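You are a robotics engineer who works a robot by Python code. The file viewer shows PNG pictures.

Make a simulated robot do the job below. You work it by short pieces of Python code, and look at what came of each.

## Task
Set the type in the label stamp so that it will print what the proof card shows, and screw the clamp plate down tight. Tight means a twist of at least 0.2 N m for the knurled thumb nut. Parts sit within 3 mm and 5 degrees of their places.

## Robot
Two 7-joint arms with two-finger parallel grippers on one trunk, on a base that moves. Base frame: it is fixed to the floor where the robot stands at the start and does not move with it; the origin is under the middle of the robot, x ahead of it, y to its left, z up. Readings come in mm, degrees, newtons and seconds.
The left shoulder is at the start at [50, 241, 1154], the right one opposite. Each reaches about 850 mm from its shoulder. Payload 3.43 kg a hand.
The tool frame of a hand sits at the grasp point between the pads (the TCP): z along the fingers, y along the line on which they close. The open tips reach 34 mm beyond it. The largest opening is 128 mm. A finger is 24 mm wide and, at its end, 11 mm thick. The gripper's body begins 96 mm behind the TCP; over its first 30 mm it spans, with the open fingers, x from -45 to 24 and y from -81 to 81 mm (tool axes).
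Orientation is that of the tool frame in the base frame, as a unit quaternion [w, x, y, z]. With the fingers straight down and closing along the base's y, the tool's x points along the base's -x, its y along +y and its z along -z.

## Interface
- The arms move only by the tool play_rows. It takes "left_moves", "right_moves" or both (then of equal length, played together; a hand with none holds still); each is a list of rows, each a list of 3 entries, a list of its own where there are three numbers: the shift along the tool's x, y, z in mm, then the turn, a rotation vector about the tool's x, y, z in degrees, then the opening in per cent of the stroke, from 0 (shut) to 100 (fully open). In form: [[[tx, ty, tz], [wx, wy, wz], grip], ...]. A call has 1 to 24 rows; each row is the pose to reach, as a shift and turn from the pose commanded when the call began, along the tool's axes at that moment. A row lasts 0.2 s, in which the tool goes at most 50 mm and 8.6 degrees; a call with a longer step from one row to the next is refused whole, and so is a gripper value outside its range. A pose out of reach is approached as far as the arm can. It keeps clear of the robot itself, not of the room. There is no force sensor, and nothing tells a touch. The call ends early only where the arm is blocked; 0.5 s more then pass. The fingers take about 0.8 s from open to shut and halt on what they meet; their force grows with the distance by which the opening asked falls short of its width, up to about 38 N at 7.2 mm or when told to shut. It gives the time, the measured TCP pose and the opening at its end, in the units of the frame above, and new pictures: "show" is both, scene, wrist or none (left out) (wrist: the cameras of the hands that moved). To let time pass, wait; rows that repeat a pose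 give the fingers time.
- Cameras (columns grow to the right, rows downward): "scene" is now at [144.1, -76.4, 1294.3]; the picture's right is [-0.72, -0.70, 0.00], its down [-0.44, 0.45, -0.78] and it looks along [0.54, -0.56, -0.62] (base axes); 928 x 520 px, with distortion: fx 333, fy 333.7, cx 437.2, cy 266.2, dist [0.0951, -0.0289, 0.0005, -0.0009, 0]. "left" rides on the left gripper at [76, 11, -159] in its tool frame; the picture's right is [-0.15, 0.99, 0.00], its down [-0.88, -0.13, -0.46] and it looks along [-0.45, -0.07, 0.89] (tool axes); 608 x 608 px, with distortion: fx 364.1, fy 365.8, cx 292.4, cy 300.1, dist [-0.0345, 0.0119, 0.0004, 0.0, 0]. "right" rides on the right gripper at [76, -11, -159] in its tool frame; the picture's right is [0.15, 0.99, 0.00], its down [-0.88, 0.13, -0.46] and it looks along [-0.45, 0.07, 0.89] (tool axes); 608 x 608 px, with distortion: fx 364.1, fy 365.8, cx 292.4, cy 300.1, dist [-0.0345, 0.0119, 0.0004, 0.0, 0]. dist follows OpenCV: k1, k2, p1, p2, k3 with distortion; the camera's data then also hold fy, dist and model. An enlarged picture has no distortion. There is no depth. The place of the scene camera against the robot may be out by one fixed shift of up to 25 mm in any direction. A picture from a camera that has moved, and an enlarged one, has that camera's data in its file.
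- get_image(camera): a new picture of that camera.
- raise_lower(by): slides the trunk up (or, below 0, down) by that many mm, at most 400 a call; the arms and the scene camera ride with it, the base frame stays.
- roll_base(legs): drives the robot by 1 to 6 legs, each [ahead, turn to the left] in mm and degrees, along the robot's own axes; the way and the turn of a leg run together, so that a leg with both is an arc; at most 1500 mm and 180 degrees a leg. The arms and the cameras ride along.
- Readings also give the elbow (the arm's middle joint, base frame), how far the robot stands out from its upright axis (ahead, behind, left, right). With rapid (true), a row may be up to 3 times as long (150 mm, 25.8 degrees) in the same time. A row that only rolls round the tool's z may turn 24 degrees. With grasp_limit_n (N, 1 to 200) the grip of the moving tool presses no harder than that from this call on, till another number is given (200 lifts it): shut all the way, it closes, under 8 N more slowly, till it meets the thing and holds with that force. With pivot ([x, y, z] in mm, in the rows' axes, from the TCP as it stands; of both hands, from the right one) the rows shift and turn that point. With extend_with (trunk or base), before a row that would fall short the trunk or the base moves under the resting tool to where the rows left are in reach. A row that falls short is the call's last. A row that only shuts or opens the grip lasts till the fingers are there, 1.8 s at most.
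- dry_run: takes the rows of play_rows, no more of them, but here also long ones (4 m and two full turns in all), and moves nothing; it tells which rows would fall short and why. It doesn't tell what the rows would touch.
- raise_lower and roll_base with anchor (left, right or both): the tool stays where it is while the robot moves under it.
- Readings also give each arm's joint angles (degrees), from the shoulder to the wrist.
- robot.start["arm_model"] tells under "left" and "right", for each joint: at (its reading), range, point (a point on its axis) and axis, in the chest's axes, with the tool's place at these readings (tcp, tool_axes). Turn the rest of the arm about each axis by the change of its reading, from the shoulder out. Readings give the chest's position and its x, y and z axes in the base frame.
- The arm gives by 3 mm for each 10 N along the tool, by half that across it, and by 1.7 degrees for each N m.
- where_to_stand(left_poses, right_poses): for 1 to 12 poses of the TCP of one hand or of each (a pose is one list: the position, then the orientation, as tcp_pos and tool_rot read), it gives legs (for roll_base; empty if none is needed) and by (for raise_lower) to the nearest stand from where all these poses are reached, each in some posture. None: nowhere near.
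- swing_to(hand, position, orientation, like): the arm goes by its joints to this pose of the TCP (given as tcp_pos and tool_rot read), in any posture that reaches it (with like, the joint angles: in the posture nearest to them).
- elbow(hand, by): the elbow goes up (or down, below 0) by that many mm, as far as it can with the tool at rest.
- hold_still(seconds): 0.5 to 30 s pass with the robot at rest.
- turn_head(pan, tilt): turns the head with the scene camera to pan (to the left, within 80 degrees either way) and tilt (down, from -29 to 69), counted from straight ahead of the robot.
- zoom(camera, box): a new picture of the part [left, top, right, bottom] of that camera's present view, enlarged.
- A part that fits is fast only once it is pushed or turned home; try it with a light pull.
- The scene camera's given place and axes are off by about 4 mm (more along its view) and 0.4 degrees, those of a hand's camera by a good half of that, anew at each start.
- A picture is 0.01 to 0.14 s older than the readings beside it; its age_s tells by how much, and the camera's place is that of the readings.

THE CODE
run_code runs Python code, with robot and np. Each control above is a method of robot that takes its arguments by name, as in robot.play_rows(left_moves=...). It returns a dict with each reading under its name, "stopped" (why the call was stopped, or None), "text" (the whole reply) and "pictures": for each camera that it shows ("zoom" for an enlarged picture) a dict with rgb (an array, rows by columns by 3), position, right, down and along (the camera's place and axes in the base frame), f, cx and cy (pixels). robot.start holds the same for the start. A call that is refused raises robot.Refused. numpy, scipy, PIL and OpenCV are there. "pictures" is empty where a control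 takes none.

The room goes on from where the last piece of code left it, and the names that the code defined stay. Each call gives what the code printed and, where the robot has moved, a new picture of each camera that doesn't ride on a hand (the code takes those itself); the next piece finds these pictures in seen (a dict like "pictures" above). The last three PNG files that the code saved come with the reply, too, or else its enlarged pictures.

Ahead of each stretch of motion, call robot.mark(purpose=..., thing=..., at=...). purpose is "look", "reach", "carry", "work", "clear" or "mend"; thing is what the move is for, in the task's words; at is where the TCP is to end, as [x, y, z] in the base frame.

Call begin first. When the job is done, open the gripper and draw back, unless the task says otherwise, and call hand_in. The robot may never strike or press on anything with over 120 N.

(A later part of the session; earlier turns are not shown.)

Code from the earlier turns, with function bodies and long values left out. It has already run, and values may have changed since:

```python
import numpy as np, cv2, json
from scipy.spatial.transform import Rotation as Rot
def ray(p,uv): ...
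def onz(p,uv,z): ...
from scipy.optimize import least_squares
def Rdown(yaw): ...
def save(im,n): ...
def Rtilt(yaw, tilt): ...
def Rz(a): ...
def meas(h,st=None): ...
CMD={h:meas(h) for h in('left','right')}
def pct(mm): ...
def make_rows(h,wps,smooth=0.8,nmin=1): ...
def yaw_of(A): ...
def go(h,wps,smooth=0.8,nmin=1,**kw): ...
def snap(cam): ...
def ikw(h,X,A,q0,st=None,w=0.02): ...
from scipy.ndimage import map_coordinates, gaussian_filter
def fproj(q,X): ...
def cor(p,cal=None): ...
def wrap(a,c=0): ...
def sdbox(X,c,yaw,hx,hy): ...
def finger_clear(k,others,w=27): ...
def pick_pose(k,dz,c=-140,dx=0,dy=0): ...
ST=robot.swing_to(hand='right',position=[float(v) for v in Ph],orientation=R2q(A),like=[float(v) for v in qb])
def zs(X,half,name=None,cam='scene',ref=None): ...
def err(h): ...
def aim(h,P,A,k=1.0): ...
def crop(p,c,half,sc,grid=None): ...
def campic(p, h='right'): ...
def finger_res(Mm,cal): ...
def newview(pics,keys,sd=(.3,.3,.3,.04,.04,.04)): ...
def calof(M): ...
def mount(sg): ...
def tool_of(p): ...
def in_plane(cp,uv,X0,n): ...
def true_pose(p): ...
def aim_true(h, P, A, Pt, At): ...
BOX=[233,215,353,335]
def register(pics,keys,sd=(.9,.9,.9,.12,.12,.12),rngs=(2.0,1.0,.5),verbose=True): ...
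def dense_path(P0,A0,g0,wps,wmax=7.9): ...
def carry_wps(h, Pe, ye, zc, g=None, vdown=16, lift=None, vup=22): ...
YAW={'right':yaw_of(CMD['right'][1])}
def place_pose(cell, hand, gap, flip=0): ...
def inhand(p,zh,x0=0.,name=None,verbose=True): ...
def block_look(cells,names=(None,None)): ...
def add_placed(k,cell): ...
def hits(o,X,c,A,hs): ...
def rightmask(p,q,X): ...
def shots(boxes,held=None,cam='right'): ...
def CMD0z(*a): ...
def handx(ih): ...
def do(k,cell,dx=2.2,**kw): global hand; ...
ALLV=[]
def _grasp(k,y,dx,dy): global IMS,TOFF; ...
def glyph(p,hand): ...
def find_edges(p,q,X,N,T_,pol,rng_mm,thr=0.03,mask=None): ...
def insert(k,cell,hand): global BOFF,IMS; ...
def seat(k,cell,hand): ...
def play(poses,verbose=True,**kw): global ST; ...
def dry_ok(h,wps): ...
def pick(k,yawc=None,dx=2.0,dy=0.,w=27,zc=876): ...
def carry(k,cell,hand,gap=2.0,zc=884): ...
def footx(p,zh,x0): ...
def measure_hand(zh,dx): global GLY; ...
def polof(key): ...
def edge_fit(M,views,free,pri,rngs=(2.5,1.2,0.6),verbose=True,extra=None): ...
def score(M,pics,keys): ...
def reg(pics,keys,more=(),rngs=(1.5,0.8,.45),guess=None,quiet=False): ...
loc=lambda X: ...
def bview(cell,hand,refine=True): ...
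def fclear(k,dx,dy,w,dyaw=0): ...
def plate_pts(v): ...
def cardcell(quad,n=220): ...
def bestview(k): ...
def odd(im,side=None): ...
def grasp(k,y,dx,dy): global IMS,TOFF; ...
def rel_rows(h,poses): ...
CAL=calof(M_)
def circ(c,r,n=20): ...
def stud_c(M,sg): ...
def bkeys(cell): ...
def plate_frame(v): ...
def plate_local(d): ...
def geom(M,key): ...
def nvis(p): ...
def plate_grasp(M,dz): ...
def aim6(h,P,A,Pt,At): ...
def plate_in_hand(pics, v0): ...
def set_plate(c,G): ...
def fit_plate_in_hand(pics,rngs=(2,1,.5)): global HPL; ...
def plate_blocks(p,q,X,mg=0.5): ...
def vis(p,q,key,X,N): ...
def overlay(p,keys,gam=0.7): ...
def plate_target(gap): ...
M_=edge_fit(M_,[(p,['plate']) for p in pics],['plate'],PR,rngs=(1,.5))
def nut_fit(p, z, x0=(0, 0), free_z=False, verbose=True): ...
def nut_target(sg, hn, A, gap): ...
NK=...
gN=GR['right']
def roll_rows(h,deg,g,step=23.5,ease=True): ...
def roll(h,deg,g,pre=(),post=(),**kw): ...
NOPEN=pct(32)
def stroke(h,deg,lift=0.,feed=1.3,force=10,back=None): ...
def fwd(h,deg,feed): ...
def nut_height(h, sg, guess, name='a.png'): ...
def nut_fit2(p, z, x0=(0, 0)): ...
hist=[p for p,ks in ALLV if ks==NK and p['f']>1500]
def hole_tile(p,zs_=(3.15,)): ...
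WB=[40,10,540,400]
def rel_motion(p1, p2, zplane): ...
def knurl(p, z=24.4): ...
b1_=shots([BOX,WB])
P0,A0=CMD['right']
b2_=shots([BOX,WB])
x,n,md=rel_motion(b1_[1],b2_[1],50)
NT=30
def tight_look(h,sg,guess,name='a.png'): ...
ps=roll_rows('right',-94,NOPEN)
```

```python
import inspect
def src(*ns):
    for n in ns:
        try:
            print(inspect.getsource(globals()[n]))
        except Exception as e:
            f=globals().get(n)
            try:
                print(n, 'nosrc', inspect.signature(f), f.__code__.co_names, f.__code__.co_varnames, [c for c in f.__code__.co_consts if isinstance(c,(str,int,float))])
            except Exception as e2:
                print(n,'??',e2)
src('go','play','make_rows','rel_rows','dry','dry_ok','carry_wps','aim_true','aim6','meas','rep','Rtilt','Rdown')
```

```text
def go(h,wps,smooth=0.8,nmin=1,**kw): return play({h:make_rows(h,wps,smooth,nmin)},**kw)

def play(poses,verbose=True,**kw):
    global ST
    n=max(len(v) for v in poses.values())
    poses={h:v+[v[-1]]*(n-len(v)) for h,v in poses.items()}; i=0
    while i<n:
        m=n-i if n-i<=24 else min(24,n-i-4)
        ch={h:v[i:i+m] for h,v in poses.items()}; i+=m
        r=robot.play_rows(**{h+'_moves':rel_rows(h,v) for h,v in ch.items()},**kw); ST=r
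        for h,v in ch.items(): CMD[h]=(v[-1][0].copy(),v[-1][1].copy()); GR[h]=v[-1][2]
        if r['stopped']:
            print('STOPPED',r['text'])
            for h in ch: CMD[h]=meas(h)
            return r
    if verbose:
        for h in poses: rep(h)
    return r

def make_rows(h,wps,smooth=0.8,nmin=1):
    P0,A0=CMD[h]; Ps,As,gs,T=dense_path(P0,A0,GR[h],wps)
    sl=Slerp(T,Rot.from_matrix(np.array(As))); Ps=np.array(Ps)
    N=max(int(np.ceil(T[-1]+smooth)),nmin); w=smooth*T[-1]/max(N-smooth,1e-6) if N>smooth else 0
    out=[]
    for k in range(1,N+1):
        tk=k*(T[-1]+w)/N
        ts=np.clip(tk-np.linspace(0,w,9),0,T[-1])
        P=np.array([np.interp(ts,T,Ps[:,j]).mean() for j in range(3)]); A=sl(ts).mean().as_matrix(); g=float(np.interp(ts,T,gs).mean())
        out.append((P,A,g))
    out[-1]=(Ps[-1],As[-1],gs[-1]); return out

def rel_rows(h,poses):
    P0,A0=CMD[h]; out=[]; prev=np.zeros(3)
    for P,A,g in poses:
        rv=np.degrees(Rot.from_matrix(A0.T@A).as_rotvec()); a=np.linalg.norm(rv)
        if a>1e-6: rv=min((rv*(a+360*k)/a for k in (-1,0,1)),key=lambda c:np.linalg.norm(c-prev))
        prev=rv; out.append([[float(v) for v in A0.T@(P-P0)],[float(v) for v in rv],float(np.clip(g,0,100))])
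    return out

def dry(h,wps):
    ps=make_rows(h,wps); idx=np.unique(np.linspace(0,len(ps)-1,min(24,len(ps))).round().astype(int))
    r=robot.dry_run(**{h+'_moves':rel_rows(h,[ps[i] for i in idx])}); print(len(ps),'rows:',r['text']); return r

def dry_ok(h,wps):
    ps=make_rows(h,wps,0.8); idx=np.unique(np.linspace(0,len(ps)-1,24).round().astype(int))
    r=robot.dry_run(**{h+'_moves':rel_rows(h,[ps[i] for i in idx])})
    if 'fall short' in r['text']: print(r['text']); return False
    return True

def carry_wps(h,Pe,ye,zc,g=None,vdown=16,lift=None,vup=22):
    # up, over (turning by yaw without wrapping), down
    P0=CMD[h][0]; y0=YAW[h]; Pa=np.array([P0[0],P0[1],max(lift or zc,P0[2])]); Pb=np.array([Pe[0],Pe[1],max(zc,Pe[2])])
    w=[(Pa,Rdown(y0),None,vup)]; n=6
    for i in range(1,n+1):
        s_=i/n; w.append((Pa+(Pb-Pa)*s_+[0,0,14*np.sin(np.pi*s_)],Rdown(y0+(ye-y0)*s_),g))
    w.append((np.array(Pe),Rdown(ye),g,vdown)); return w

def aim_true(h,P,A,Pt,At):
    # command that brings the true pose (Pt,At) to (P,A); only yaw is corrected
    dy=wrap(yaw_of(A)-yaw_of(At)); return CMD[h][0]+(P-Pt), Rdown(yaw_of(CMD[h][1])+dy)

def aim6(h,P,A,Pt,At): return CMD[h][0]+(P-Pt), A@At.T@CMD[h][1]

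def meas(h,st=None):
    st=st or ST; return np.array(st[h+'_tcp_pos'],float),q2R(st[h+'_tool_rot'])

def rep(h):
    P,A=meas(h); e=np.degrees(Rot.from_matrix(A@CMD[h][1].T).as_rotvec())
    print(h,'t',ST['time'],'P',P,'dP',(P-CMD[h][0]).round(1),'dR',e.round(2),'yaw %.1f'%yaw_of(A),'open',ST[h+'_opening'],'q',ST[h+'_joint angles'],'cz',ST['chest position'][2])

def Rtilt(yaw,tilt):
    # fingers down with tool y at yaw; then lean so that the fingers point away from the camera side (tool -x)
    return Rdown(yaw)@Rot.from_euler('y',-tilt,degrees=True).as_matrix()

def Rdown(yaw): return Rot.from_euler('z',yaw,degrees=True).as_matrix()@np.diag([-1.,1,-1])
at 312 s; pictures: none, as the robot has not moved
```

```python
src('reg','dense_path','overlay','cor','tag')
print({k:np.round(v,2) for k,v in M_.items() if not k.startswith('n_') and not k.startswith('q_') and not k.startswith('o_') and not k.startswith('p_') and np.size(v)<12 and not k[0].isdigit()} .keys())
print(M_['blk'],M_['stud'],M_['plate'],M_['out'], stud_c(M_,1), stud_c(M_,-1), NK, WB, NT)
p=snap('scene'); save(p['rgb'],'a.png'); save(snap('left')['rgb'],'b.png'); save(snap('right')['rgb'],'c.png')
```

```text
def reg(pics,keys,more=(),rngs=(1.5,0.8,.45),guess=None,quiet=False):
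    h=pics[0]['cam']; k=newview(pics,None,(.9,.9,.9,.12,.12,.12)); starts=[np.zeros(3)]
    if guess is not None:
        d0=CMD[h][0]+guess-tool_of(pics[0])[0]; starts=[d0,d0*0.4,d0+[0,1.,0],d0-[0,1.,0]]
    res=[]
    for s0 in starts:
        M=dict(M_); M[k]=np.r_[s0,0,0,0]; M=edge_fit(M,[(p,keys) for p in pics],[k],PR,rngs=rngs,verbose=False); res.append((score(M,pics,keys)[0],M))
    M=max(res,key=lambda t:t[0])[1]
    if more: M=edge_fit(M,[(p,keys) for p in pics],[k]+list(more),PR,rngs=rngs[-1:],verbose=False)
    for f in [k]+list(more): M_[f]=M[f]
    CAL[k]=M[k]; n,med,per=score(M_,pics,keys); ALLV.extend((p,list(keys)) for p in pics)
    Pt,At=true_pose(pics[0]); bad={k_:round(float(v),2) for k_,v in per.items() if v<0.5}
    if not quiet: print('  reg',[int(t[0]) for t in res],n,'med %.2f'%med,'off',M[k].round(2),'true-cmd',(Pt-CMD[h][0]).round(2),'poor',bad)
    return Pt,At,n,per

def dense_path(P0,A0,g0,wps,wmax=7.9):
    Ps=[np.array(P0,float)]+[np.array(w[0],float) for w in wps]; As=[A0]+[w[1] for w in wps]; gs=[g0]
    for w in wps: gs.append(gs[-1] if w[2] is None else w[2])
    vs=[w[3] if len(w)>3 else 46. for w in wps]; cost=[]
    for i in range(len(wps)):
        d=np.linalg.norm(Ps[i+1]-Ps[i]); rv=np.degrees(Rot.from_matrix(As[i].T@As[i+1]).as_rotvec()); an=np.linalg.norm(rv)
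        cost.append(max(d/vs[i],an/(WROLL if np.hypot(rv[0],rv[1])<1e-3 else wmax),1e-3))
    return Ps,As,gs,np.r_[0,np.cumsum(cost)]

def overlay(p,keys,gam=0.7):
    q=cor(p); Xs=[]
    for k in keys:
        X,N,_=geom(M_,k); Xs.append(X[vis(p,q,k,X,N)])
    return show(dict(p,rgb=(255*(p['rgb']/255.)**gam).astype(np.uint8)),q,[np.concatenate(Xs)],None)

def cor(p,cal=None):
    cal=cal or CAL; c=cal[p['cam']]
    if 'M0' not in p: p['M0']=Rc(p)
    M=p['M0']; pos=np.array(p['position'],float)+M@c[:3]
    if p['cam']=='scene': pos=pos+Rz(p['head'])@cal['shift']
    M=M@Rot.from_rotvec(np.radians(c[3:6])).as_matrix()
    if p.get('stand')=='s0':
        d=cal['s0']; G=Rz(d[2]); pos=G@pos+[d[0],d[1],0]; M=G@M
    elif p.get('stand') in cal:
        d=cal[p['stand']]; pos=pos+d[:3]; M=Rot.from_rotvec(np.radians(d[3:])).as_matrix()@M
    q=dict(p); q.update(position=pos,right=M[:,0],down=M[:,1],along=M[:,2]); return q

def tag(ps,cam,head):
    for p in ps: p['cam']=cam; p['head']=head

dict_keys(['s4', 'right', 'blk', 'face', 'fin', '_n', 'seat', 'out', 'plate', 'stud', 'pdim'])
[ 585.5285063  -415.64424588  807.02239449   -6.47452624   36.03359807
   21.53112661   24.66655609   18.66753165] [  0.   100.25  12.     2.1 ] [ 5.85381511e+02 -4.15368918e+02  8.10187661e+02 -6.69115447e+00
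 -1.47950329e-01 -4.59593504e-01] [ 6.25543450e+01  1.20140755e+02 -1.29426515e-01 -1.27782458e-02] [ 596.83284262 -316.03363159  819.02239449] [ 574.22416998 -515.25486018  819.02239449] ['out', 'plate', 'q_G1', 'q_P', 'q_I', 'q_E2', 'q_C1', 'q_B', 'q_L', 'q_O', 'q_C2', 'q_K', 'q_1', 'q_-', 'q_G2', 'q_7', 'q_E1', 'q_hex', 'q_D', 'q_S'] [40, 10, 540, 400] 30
at 312 s; pictures: a.png, b.png, c.png
```

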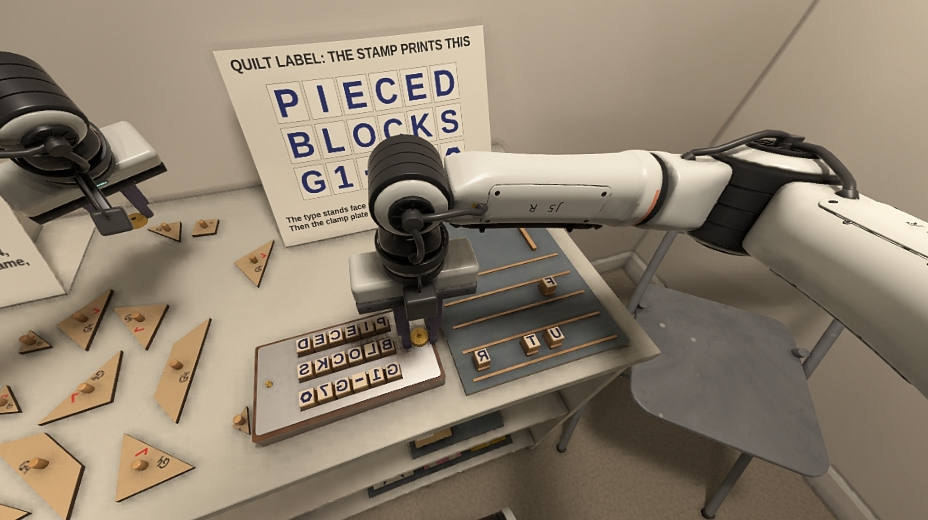

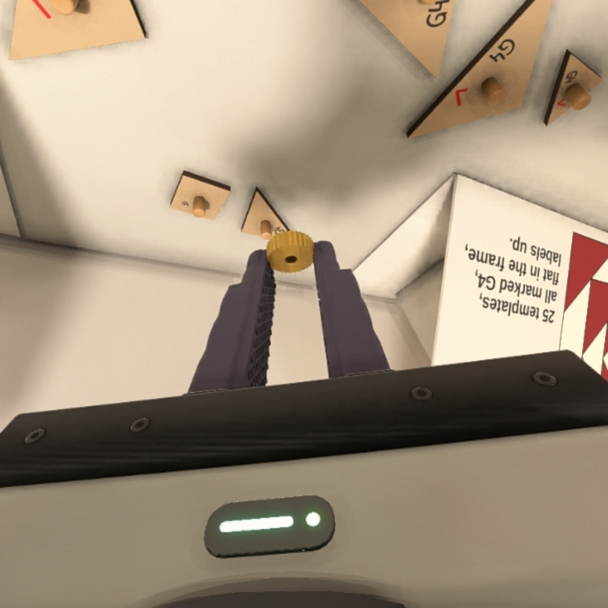

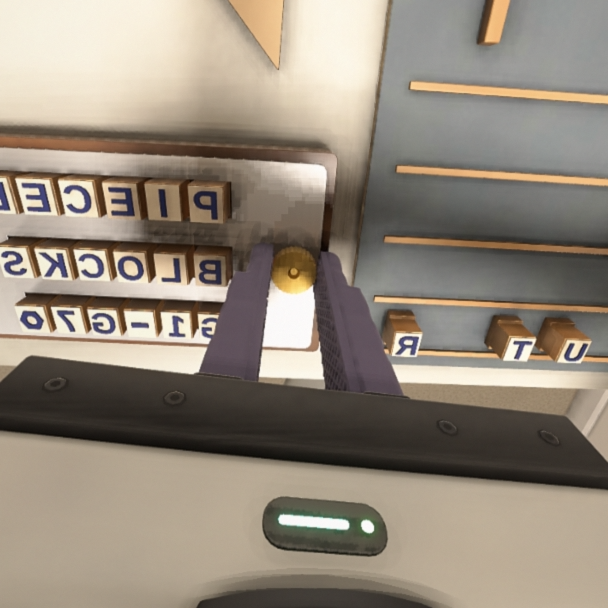

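```python
G0=np.array([-0.5,1.3,0.3])
for i in range(2): _=tight_look('right',-1,G0)
P0,A0=CMD['right']
robot.mark(purpose='clear',thing='knurled thumb nut (right stud)',at=[520,-630,950])
r=play({'right':[(P0,A0,NOPEN)]})
for i in range(2): _=tight_look('right',-1,G0,'b.png')
```

```text
n 420 true-cmd [-0.02  1.41  0.78] z 847.97 hand yaw 168.14 lag 0.14 read lag -0.06 knurl in hand -2.89 nut angle (cw, mod 12) 8.97 open 24.9 reg yaw off 0.01
  n 421 true-cmd [-0.02  1.41  0.78] z 847.97 hand yaw 168.14 lag 0.14 read lag -0.06 knurl in hand -2.90 nut angle (cw, mod 12) 8.96 open 24.9 reg yaw off 0.01
right t 313.2 P [ 574.2 -516.1  846.7] dP [-0.2  0.5 -0.5] dR [ 0.13  0.1  -0.06] yaw 167.9 open 32.0 q [68.6, 26.1, -79.5, 110.6, -107.6, 97.2, 85.5] cz 1152.8
  n 419 true-cmd [-0.04  1.46  0.51] z 847.70 hand yaw 168.14 lag 0.14 read lag -0.06 knurl in hand -2.88 nut angle (cw, mod 12) 8.98 open 32.0 reg yaw off 0.04
  n 417 true-cmd [-0.04  1.46  0.51] z 847.70 hand yaw 168.14 lag 0.14 read lag -0.06 knurl in hand -2.87 nut angle (cw, mod 12) 8.99 open 32.0 reg yaw off 0.04
at 313 s; pictures: scene, a.png, b.png
```

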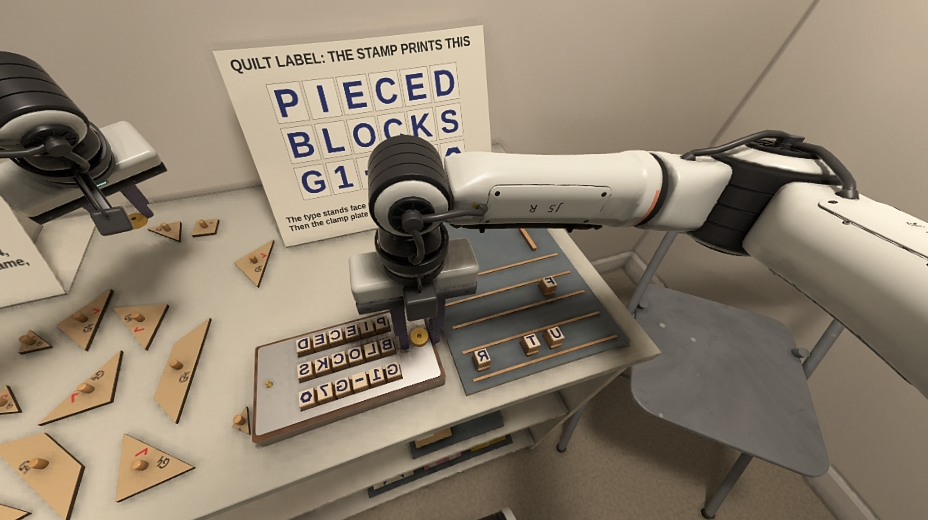

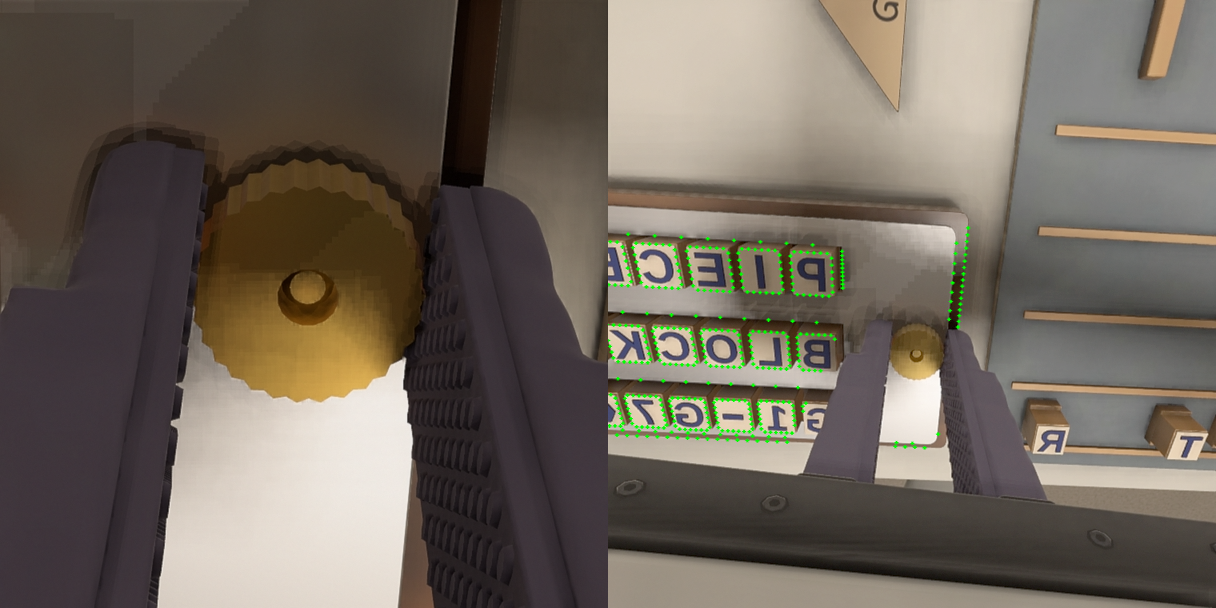

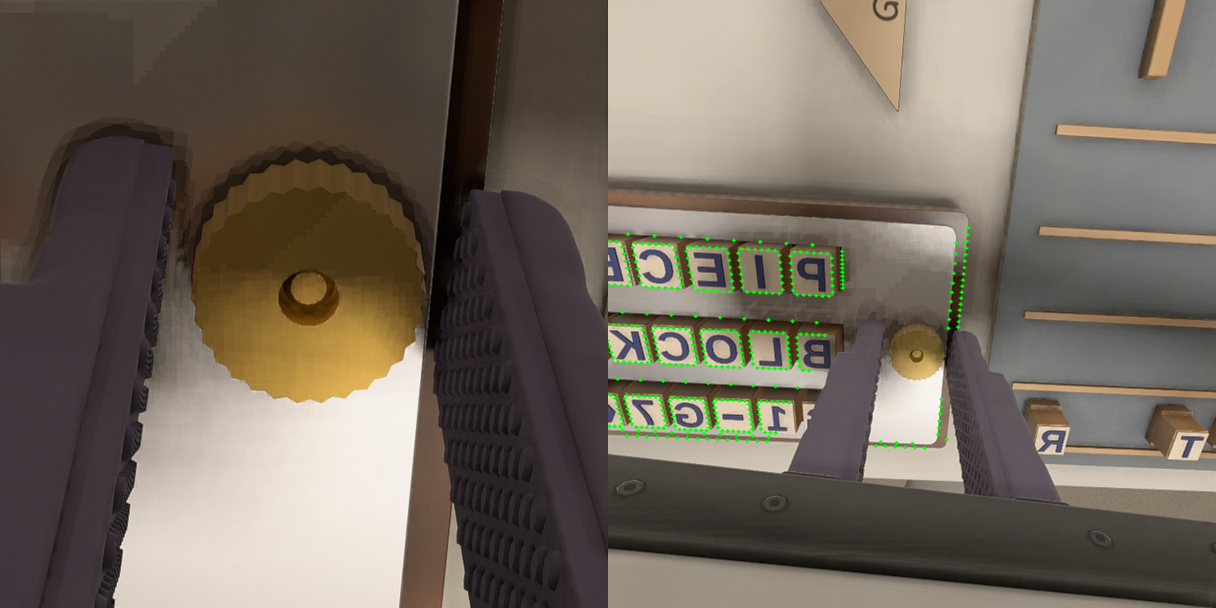

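```python
seen_=[]
for p,keys in ALLV[-60:]:
    if p['stand'] in seen_: continue
    seen_.append(p['stand'])
    try:
        Pt,At=true_pose(p); ph=knurl(p); yw=yaw_of(At)
        print(p['stand'],'P',Pt.round(2),'yaw %.2f'%yw,'read yaw %.2f'%yaw_of(tool_of(p)[1]),'knurl',np.round(ph,2),'nut %.2f'%((ph[1]-yw)%12),'open',p['w'])
    except Exception as e: print(p['stand'],e)
```

```text
n_84 OpenCV(4.12.0) /io/opencv/modules/calib3d/src/undistort.dispatch.cpp:347: error: (-215:Assertion failed) CV_IS_MAT(_src) && CV_IS_MAT(_dst) && (_src->rows == 1 || _src->cols == 1) && (_dst->rows == 1 || _dst->cols == 1) && _src->cols + _src->rows - 1 == _dst->rows + _dst->cols - 1 && (CV_MAT_TYPE(_src->type) == CV_32FC2 || CV_MAT_TYPE(_src->type) == CV_64FC2) && (CV_MAT_TYPE(_dst->type) == CV_32FC2 || CV_MAT_TYPE(_dst->type) == CV_64FC2) in function 'cvUndistortPointsInternal'

n_85 P [ 732.76 -418.21  815.91] yaw -49.87 read yaw -49.83 knurl [29.   -3.9  24.16] nut 9.97 open 23.4
n_86 P [ 574.46 -515.31  857.85] yaw 25.13 read yaw 25.14 knurl [30.   -3.88 29.22] nut 6.99 open 23.0
n_87 P [ 574.18 -515.6   852.84] yaw 25.03 read yaw 25.08 knurl [30.   -3.82 28.42] nut 7.15 open 23.0
n_88 P [ 574.21 -515.38  851.08] yaw 25.01 read yaw 25.02 knurl [30.   -3.82 28.21] nut 7.17 open 23.0
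n_89 P [ 574.2  -515.41  851.09] yaw 25.00 read yaw 25.01 knurl [30.   -3.88 27.84] nut 7.12 open 23.0
n_90 P [ 574.27 -514.85  850.39] yaw -115.60 read yaw -115.53 knurl [30.   -4.76 20.03] nut 2.84 open 23.0
n_91 P [ 574.2  -515.34  849.86] yaw 94.03 read yaw 94.10 knurl [30.   -4.   29.67] nut 9.96 open 23.0
n_92 P [ 574.2  -515.33  849.85] yaw 94.03 read yaw 94.10 knurl [30.   -4.01 29.51] nut 9.96 open 23.0
n_93 P [ 574.06 -515.    848.9 ] yaw 94.20 read yaw 94.23 knurl [30.   -0.98 27.95] nut 0.82 open 23.5
n_94 P [ 574.3  -515.57  847.73] yaw 93.85 read yaw 93.87 knurl [30.    1.79 29.25] nut 3.94 open 23.5
n_95 P [ 574.29 -515.14  846.57] yaw 94.15 read yaw 94.14 knurl [30.    4.48 29.78] nut 6.33 open 23.5
n_96 P [ 574.22 -515.32  847.52] yaw 94.19 read yaw 94.24 knurl [30.    5.37 28.57] nut 7.17 open 25.0
n_97 P [ 574.45 -515.3   847.34] yaw 94.17 read yaw 94.21 knurl [30.    5.34 27.88] nut 7.16 open 34.3
n_98 P [ 574.02 -515.14  848.15] yaw -171.75 read yaw -171.71 knurl [30.    3.73 33.53] nut 7.48 open 24.5
n_99 P [ 574.07 -515.12  848.17] yaw 178.83 read yaw 178.90 knurl [30.    3.57 32.16] nut 4.74 open 24.5
n_100 P [ 574.39 -515.2   847.97] yaw 168.14 read yaw 168.13 knurl [30.   -2.89 31.87] nut 8.97 open 24.9
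n_101 P [ 574.39 -515.2   847.97] yaw 168.14 read yaw 168.13 knurl [30.   -2.89 31.8 ] nut 8.97 open 24.9
n_102 P [ 574.39 -515.2   847.97] yaw 168.14 read yaw 168.13 knurl [30.   -2.9  31.94] nut 8.96 open 24.9
n_103 P [ 574.36 -515.15  847.7 ] yaw 168.14 read yaw 168.10 knurl [30.   -2.88 31.6 ] nut 8.98 open 32.0
n_104 P [ 574.36 -515.15  847.7 ] yaw 168.14 read yaw 168.10 knurl [30.   -2.87 31.54] nut 8.99 open 32.0
at 313 s; pictures: none, as the robot has not moved
```

```python
P0,A0=CMD['right']
w=[(P0+[0,0,42],A0,NOPEN,22),(np.array([556,-560,925.]),A0,pct(45)),(np.array([520,-630,950.]),A0,pct(60))]
if dry_ok('right',w): go('right',w)
hnL=np.array([5.0,0.1,28.9]); SL=stud_c(M_,1)
qL=ST['left_joint angles']
for az in (0,-20,-40,-55,-70,-85):
    A=Rtilt(az,35); P=SL+[0,0,12+12]-A@hnL
    w=[(P+[0,0,45],A,0),(P,A,0,16),(SL+[0,0,31],Rdown(az),0)]
    ps=make_rows('left',w); q=np.array(qL,float); out=[]
    for X,B,g in ps:
        res=ikw('left',X,B,q); q=np.array(res[0] if isinstance(res,tuple) else res); out.append(q.copy())
    print(az,len(ps),'lean',out[-6].round(0),'vert',out[-1].round(0),dry_ok('left',w))
print([j['range'] for j in robot.start['arm_model']['left']['joints']] if 'joints' in robot.start['arm_model']['left'] else robot.start['arm_model']['left'])
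```

```text
right t 314.9 P [ 519.2 -628.3  949.7] dP [-0.8  1.7 -0.3] dR [ 0.24  0.09 -0.06] yaw 167.9 open 60.1 q [78.1, 50.4, -70.2, 129.1, -89.1, 102.8, 81.4] cz 1156.1
0 16 lean [  92.   31. -116.  141. -137.   92.  -56.] vert [  92.   39. -106.  118.  -96.   77.  -92.] True
left hand would fall short: row 8, 9, 10, 11 (row 8: joint 4 at its end (1 is at the shoulder); short by 36.0 mm and 5.0 degrees; another posture of the arm reaches the last pose; with extend_with the robot looks for a place from which the rows are in reach)
-20 16 lean [  51.   46.  -74.  141. -147.   94. -107.] vert [  57.   37.  -66.  118. -112.  104. -119.] False
left hand would fall short: row 9, 10, 11, 12 (row 9: joint 4 at its end (1 is at the shoulder); short by 29.0 mm and 6.0 degrees; another posture of the arm reaches the last pose; with extend_with the robot looks for a place from which the rows are in reach)
-40 17 lean [  78.   61. -101.  141. -137.   61. -121.] vert [  85.   40.  -99.  118.  -99.   82. -133.] False
-55 19 lean [ 104.   63. -129.  141. -133.   42. -132.] vert [ 107.   33. -123.  118.  -88.   63. -146.] True
-70 21 lean [ 113.   62. -138.  135. -112.   30. -164.] vert [ 113.   29. -131.  118.  -84.   56. -162.] True
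left hand would fall short: row 12, 13, 14, 15, 16, 17, 18, 19, 20, 21, 22 (row 12: joint 7 at its end (1 is at the shoulder); short by 11.0 mm and 4.0 degrees; another posture of the arm reaches the last pose; with extend_with the robot looks for a place from which the rows are in reach)
-85 22 lean [ 118.   55. -144.  134. -113.   25. -169.] vert [ 112.   29. -129.  121.  -90.   57. -169.] False
{'at': [122.4, 12.13, -89.23, 91.06, -58.11, 96.54, -98.97], 'range': [[-66.0, 170.0], [-23.0, 147.0], [-147.0, 147.0], [2.0, 144.0], [-164.0, 164.0], [-115.0, 115.0], [-172.0, 172.0]], 'point': [[50.0, 176.8, 0.0], [50.0, 241.2, 0.0], [126.8, 260.7, 48.7], [309.3, 286.7, 164.9], [340.7, 196.4, 186.4], [372.4, -3.8, 209.7], [372.4, -3.8, 154.7]], 'axis': [[0.0, -1.0, 0.0], [-0.5359, 0.0, 0.8443], [-0.8255, -0.2101, -0.5239], [0.5382, -0.0131, -0.8427], [-0.1549, 0.9813, -0.1142], [0.9877, 0.1561, 0.0015], [-0.0016, 0.0001, 1.0]], 'slides': [False, False, False, False, False, False, False], 'tcp': [372.7, -3.8, -26.3], 'tool_axes': [[-1.0, -0.0002, -0.0016], [-0.0002, 1.0, -0.0001], [0.0016, -0.0001, -1.0]]}
at 315 s; pictures: scene
```

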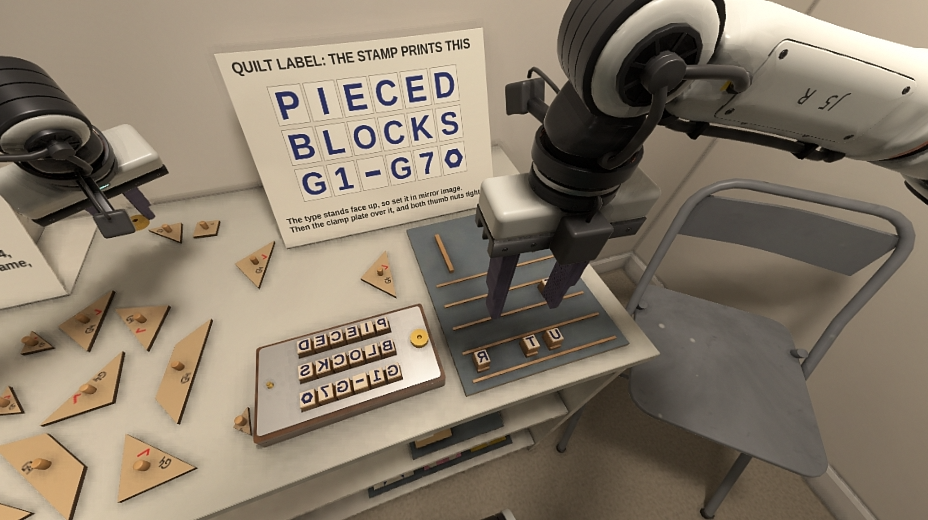

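```python
pL=shots([[240,200,342,302]],cam='left')[0]
cq=cor(campic(pL,'left'))
# nut axes in the tool frame
At_=Rtilt(0,35); up=At_.T@np.array([0,0,1.]); e1=At_.T@np.array([1.,0,0]); e2=At_.T@np.array([0,1.,0])
def nut_pts(hn,up,r,dz,n=60,ph=0):
    e2_=np.array([0,1.,0]); e2_=e2_-up*(e2_@up); e2_/=np.linalg.norm(e2_); e1_=np.cross(e2_,up)
    a=np.radians(ph+np.arange(n)*360/n); return hn+up*dz+np.outer(r*np.cos(a),e1_)+np.outer(r*np.sin(a),e2_)
im=pL['rgb'].copy(); im=(255*(im/255.)**0.7).astype(np.uint8); raw=im.copy()
for X in (nut_pts(hnL,up,13,0),nut_pts(hnL,up,3.3,0,24),nut_pts(hnL,up,13,-9)):
    for v in fproj(cq,X): cv2.circle(im,(int(v[0]),int(v[1])),1,(0,255,0),-1)
save(cv2.resize(np.hstack([raw,im]),None,fx=1.5,fy=1.5,interpolation=cv2.INTER_CUBIC),'a.png'); print(pL['f'],pL['rgb'].shape,cq['position'])
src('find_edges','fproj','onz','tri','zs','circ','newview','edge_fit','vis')
```

```text
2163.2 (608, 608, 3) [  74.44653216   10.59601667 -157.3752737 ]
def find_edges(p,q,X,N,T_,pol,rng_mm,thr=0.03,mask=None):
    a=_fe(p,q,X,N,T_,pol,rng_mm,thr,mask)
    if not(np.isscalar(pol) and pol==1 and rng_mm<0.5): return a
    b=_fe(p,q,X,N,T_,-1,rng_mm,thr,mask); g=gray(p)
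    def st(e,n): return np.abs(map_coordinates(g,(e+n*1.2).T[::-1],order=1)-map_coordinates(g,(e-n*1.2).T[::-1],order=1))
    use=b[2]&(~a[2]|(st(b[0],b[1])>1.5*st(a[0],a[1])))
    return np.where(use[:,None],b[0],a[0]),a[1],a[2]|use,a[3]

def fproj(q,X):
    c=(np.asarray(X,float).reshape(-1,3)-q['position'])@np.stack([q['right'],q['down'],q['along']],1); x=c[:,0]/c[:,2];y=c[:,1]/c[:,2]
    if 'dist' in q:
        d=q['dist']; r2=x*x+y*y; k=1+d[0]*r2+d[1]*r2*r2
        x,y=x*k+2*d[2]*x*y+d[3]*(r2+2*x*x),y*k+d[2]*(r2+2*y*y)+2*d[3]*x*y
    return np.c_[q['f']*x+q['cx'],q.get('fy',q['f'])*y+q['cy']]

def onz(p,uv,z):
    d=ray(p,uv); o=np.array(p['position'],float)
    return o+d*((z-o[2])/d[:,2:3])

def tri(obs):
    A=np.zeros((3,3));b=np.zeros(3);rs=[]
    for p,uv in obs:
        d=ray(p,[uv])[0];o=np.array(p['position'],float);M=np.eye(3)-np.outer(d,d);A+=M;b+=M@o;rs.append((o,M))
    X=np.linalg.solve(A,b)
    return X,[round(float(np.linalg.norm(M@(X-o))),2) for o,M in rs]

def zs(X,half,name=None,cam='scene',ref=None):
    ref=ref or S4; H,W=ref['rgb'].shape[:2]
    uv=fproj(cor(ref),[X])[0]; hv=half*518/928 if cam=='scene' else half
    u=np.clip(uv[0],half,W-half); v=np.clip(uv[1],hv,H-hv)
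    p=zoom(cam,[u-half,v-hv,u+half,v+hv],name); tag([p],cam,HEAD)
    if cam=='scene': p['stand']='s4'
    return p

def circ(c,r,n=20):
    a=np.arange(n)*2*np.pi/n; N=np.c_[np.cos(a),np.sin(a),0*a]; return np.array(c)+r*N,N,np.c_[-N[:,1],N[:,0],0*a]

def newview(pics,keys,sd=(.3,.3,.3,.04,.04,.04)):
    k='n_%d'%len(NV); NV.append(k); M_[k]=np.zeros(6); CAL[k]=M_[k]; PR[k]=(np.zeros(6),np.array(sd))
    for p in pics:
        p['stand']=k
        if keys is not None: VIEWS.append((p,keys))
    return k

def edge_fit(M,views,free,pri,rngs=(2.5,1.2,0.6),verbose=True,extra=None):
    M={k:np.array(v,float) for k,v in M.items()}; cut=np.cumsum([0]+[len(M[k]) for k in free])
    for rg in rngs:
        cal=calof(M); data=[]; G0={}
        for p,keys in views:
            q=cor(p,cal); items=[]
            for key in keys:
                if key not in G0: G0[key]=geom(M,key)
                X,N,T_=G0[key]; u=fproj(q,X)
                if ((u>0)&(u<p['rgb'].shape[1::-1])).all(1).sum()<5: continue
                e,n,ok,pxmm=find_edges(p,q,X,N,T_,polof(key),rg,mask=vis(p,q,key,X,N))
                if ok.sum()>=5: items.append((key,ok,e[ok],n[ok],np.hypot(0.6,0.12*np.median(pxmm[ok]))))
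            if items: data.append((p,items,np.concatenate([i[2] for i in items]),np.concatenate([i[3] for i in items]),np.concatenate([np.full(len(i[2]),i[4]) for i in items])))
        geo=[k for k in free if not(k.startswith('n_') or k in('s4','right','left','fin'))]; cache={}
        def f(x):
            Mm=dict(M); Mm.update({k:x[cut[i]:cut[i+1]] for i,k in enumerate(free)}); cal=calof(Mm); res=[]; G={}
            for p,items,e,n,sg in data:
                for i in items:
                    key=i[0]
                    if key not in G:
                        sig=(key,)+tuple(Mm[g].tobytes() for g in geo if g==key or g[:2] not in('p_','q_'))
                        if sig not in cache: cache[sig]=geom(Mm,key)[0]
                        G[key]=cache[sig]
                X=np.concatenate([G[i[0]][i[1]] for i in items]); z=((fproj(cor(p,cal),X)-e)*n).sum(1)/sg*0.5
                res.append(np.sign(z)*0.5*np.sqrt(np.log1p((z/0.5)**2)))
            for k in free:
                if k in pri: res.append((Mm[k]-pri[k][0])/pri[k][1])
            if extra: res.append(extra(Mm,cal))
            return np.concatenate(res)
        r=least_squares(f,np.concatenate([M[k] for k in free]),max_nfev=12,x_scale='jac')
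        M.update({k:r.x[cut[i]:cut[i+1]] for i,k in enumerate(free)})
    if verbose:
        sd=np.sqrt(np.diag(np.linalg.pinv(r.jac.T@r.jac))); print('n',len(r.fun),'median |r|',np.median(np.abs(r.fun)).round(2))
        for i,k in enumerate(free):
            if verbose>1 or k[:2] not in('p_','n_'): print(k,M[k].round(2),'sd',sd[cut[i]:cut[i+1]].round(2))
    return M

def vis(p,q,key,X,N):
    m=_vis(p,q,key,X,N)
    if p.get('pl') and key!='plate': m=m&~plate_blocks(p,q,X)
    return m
at 315 s; pictures: a.png
```

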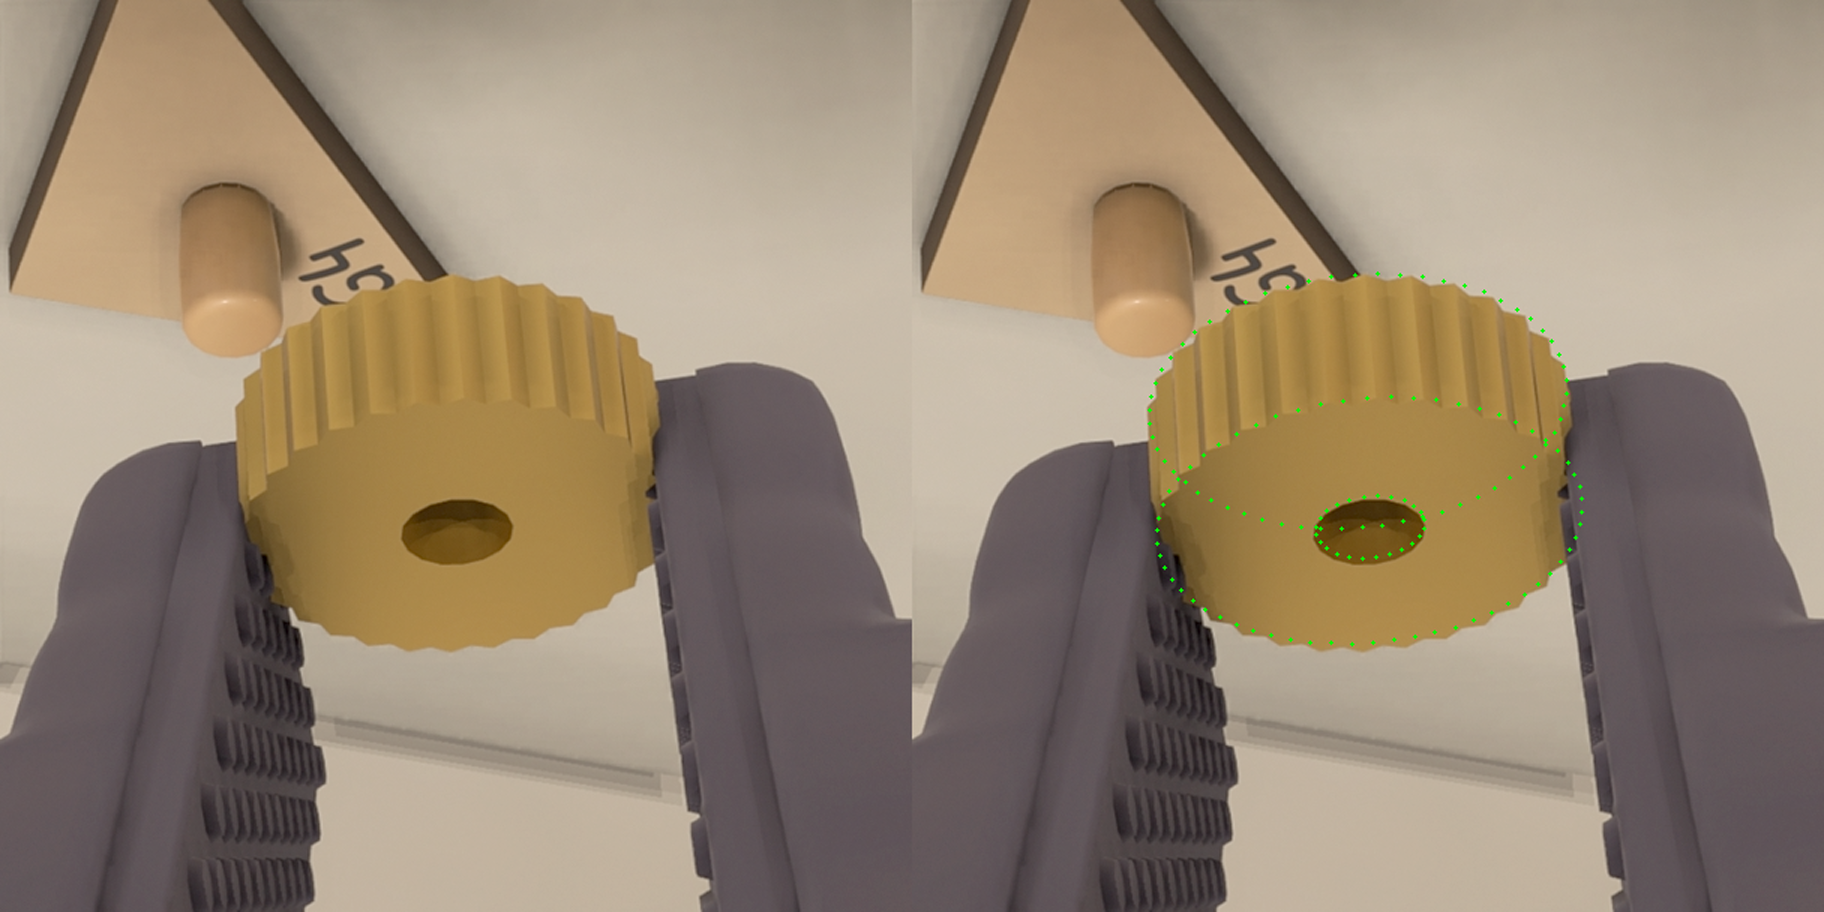

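```python
def knurl_model(v,up0,segs):
    # v: x,y,z (top centre), two tilts, phase, tip radius, root radius, knurl height, hole radius
    R_=Rot.from_rotvec(np.radians([v[3],0,0])).as_matrix()@Rot.from_rotvec(np.radians([0,v[4],0])).as_matrix()
    e2=np.array([0,1.,0]); e2=e2-up0*(e2@up0); e2/=np.linalg.norm(e2); B=R_@np.c_[np.cross(e2,up0),e2,up0]
    X=[];T=[]
    for kind,a0,a1 in segs:
        if kind=='hole':
            a=np.radians(np.arange(a0,a1,8.)); X.append(np.c_[v[9]*np.cos(a),v[9]*np.sin(a),0*a]); T.append(np.c_[-np.sin(a),np.cos(a),0*a]); continue
        z=0 if kind=='top' else -v[8]
        for k in range(int(a0//6),int(a1//6)):
            p=[]
            for j in (k,k+1):
                a=np.radians(6*j+v[5]); r=v[6] if j%2==0 else v[7]; p.append(np.array([r*np.cos(a),r*np.sin(a),z]))
            for s_ in (.3,.5,.7): X.append([p[0]+(p[1]-p[0])*s_]); T.append([(p[1]-p[0])/np.linalg.norm(p[1]-p[0])])
    return v[:3]+np.concatenate(X)@B.T,np.concatenate(T)@B.T,B[:,2]
def knurl_fit(p,cq,v0,up0,segs,free,rngs=(6,4,2.5,1.5,1.5)):
    L=[gaussian_filter(np.log(p['rgb'][...,i].astype(float)+10),0.9) for i in range(3)]
    def edges(v,rg):
        X,T,_=knurl_model(v,up0,segs); u=fproj(cq,X); t=fproj(cq,X+0.1*T)-u; t/=np.linalg.norm(t,axis=1)[:,None]; n=np.c_[-t[:,1],t[:,0]]
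        s_=np.arange(-rg,rg+.01,.125); pts=u[:,None]+s_[None,:,None]*n[:,None]
        g=sum((map_coordinates(l,(pts+.7*n[:,None]).reshape(-1,2).T[::-1],order=3,prefilter=False)-map_coordinates(l,(pts-.7*n[:,None]).reshape(-1,2).T[::-1],order=3,prefilter=False))**2 for l in L).reshape(len(u),-1)**.5
        i=g.argmax(1); ok=(i>0)&(i<len(s_)-1)&(g.max(1)>0.02); return u+s_[i][:,None]*n,n,ok
    best=None
    for ph in np.arange(-6,6,2.):
        v=np.array(v0,float); v[5]=ph
        for rg in rngs:
            e,n,ok=edges(v,rg)
            def f(x):
                w=v.copy(); w[free]=x; return ((fproj(cq,knurl_model(w,up0,segs)[0])-e)*n).sum(1)[ok]
            r=least_squares(f,v[free],loss='cauchy',f_scale=.5,max_nfev=15); v[free]=r.x
        sc=(np.abs(r.fun)<.5).sum()
        if best is None or sc>best[0]: best=(sc,v,len(ok),np.median(np.abs(r.fun)),0.3*np.sqrt(np.diag(np.linalg.pinv(r.jac.T@r.jac))))
    print('inliers',best[0],'of',best[2],'med %.2f'%best[3],'v',best[1].round(2),'sd',best[4].round(2)); return best[1]
def knurl_draw(p,cq,v,up0,segs):
    im=(255*(p['rgb']/255.)**0.7).astype(np.uint8); im=cv2.resize(im,None,fx=1.5,fy=1.5,interpolation=cv2.INTER_CUBIC)
    for u in fproj(cq,knurl_model(v,up0,segs)[0]): cv2.circle(im,(int((u[0]+.5)*1.5),int((u[1]+.5)*1.5)),1,(0,255,0),-1)
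    return im
# first nut, right camera, hand open: its place is known from the stud
pR=[p for p,k in ALLV if p.get('stand')=='n_104'][0]; Pt,At=true_pose(pR); cR=cor(campic(pR,'right')); c0=At.T@(stud_c(M_,-1)+[0,0,3.2]-Pt); print('first nut expected in tool',c0.round(2))
upR=np.array([0,0,-1.]); segR=[('top',-66,66),('top',120,240),('bot',126,234),('hole',0,360)]
vR=knurl_fit(pR,cR,np.r_[c0,0,0,0,13,12.3,9,3.3],upR,segR,[0,1,2,3,4,5,7,8,9])
segL=[('top',-60,60),('top',120,240),('bot',114,246),('hole',0,360)]
vL=knurl_fit(pL,cq,np.r_[hnL+[0.2,0,0],0,0,0,13,12.3,9,3.3],up,segL,[0,1,2,3,4,5,7,8,9])
save(np.hstack([knurl_draw(pR,cR,vR,upR,segR),knurl_draw(pL,cq,vL,up,segL)]),'a.png')
```

```text
first nut expected in tool [-0.11  0.13 25.47]
inliers 222 of 225 med 0.10 v [-3.93  0.82 34.19 -0.12  0.34 -3.15 13.   13.62  9.44  3.49] sd [0.07 0.01 0.18 0.07 0.1  0.04 0.02 0.05 0.01]
inliers 206 of 231 med 0.12 v [ 5.84  0.11 26.01 -0.41 -0.97  3.09 13.   12.39  8.98  3.32] sd [0.08 0.01 0.2  0.04 0.04 0.04 0.02 0.02 0.01]
at 315 s; pictures: a.png
```

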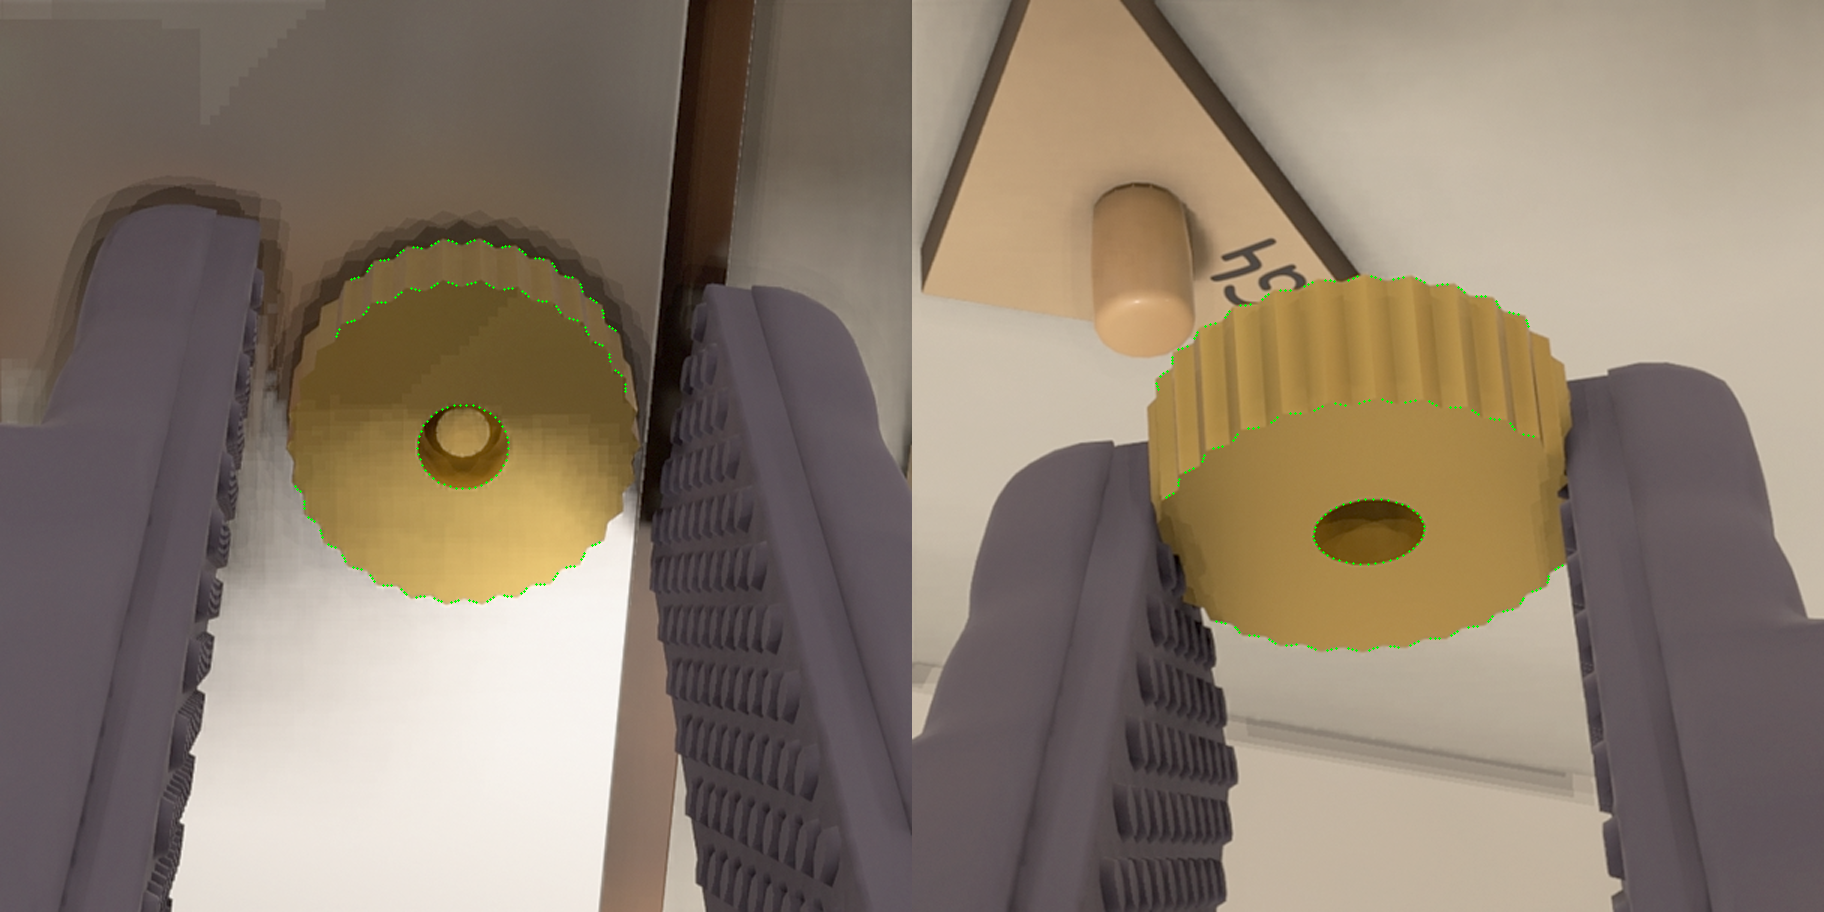

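```python
SC={'right':[(55,383),(175,397),(448,427),(549,438),(367,527)],'left':[(35,436),(140,424),(420,394),(545,379),(313,519)]}
SP={}; tiles=[]
for h in SC:
    SP[h]=[]; row=[]
    for (u,v) in SC[h]:
        u0=int(np.clip(u-50,0,507)); p=shots([[u0,v-50,u0+101,v+51]],cam=h)[0]; SP[h].append(p)
        c=fproj(p,[np.array(p['position'])+100*ray(snap(h),[(u,v)])[0]])[0].round().astype(int)
        p['c']=c; im=np.pad(p['rgb'],((120,120),(120,120),(0,0)),mode='edge')[c[1]+20:c[1]+220,c[0]:c[0]+240]; row.append((255*(im/255.)**0.6).astype(np.uint8))
    tiles.append(np.hstack(row))
save(np.vstack(tiles),'a.png'); print([[p['c'] for p in SP[h]] for h in SP])
```

```text
[[array([303, 299]), array([303, 299]), array([298, 299]), array([299, 300]), array([299, 299])], [array([213, 300]), array([303, 299]), array([299, 299]), array([299, 299]), array([300, 299])]]
at 315 s; pictures: a.png
```

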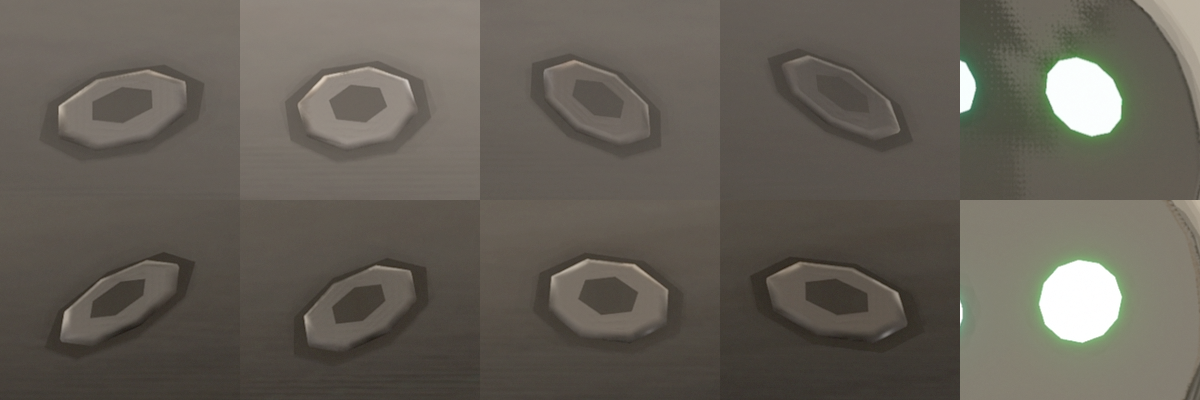

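```python
TC={'right':[(122,104),(118,103),(118,99),(123,94),(124,97)],'left':[(118,98),(119,103),(128,96),(117,97),(120,101)]}
UV={h:[SP[h][i]['c']+np.array(TC[h][i])-[120,100] for i in range(5)] for h in TC}
for xp in (20.,22.,24.):
    XS=[]
    for i in range(5):
        c=cor(campic(SP['right'][i],'right')); d=ray(c,[UV['right'][i]])[0]; XS.append(c['position']+d*((xp if i<4 else 24.)-c['position'][0])/d[0])
    XS=np.array(XS)
    def f(x):
        cal=dict(CAL,left=x); return np.r_[np.concatenate([fproj(cor(campic(SP['left'][i],'left'),cal),XS[i])[0]-UV['left'][i] for i in range(5)])/1.5,(x[3:]-CAL['left'][3:])/0.15]
    r=least_squares(f,CAL['left']); c=cor(campic(SP['left'][0],'left'),dict(CAL,left=r.x))
    print(xp,XS.round(2).tolist()); print('  cal',r.x.round(2),'cam in tool',c['position'].round(2),'res',r.fun.round(1))
print(cor(campic(SP['right'][0],'right'))['position'].round(2))
```

```text
20.0 [[20.0, -55.83, -101.02], [20.0, -30.18, -101.03], [20.0, 32.17, -101.1], [20.0, 57.81, -101.1], [24.0, 6.92, -128.38]]
  cal [-0.33  0.48 -1.01  0.06  0.92 -0.12] cam in tool [  76.28   10.78 -160.72] res [-2.8  0.6  6.  -0.1  7.3 -1.1 -2.9 -0.1 -5.2  0.5  0.2  5.5  0.1]
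22.0 [[22.0, -54.36, -103.12], [22.0, -29.59, -103.13], [22.0, 30.62, -103.2], [22.0, 55.38, -103.2], [24.0, 6.92, -128.38]]
  cal [ 0.32  0.59 -0.93  0.09  0.18  0.06] cam in tool [  76.05   11.4  -160.69] res [-0.9 -0.2  1.7 -0.1  2.2 -0.4 -1.2  0.1 -1.2  0.5  0.5  0.6  1.3]
24.0 [[24.0, -52.88, -105.21], [24.0, -29.0, -105.23], [24.0, 29.06, -105.3], [24.0, 52.94, -105.29], [24.0, 6.92, -128.38]]
  cal [ 0.98  0.75 -0.82  0.15 -0.63  0.24] cam in tool [  75.77   12.03 -160.67] res [ 1.  -1.4 -3.1 -0.2 -3.7  0.4  0.5  0.4  3.9  0.5  0.9 -4.8  2.5]
[  78.11  -12.98 -161.99]
at 315 s; pictures: none, as the robot has not moved
```

```python
cR_=[cor(campic(SP['right'][i],'right')) for i in range(5)]; dR_=[ray(cR_[i],[UV['right'][i]])[0] for i in range(5)]
def XSf(xs,xl): return np.array([cR_[i]['position']+dR_[i]*((xs if i<4 else xl)-cR_[i]['position'][0])/dR_[i][0] for i in range(5)])
def f(x):
    cal=dict(CAL,left=x[:6]); XS=XSf(24.,x[6])
    return np.r_[np.concatenate([fproj(cor(campic(SP['left'][i],'left'),cal),XS[i])[0]-UV['left'][i] for i in range(5)])/0.7,(x[3:6]-CAL['left'][3:])/0.15]
r=least_squares(f,np.r_[CAL['left'],26]); c=cor(campic(SP['left'][0],'left'),dict(CAL,left=r.x[:6]))
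print('cal',r.x.round(2),'sd',np.sqrt(np.diag(np.linalg.inv(r.jac.T@r.jac))).round(2),'cam in tool',c['position'].round(2),'res',r.fun.round(1))
CALL_OLD=CAL['left'].copy(); CAL['left']=r.x[:6].copy()
cq=cor(campic(pL,'left')); vL=knurl_fit(pL,cq,np.r_[vL[:3]+c['position']-[74.45,10.6,-157.38],0,0,0,13,12.4,9,3.3],up,segL,[0,1,2,3,4,5,8,9])
print(knurl_model(vL,up,segL)[2], up)
```

```text
cal [ 2.000e-02  7.600e-01 -9.200e-01  1.700e-01 -1.300e-01  1.400e-01
  2.528e+01] sd [0.09 0.08 0.03 0.07 0.05 0.02 0.09] cam in tool [  75.94   11.08 -160.77] res [-0.2 -0.6  0.1  0.3  0.6 -0.3 -0.6  0.   0.   0.4  1.  -1.5  1.8]
inliers 207 of 231 med 0.12 v [ 7.870e+00  2.000e-02  2.291e+01 -6.000e-01 -8.200e-01  2.680e+00
  1.300e+01  1.240e+01  8.980e+00  3.320e+00] sd [0.04 0.01 0.11 0.04 0.04 0.04 0.01 0.01]
[-0.56184586 -0.00859728 -0.82719726] [-0.57357644  0.         -0.81915204]
at 315 s; pictures: none, as the robot has not moved
```

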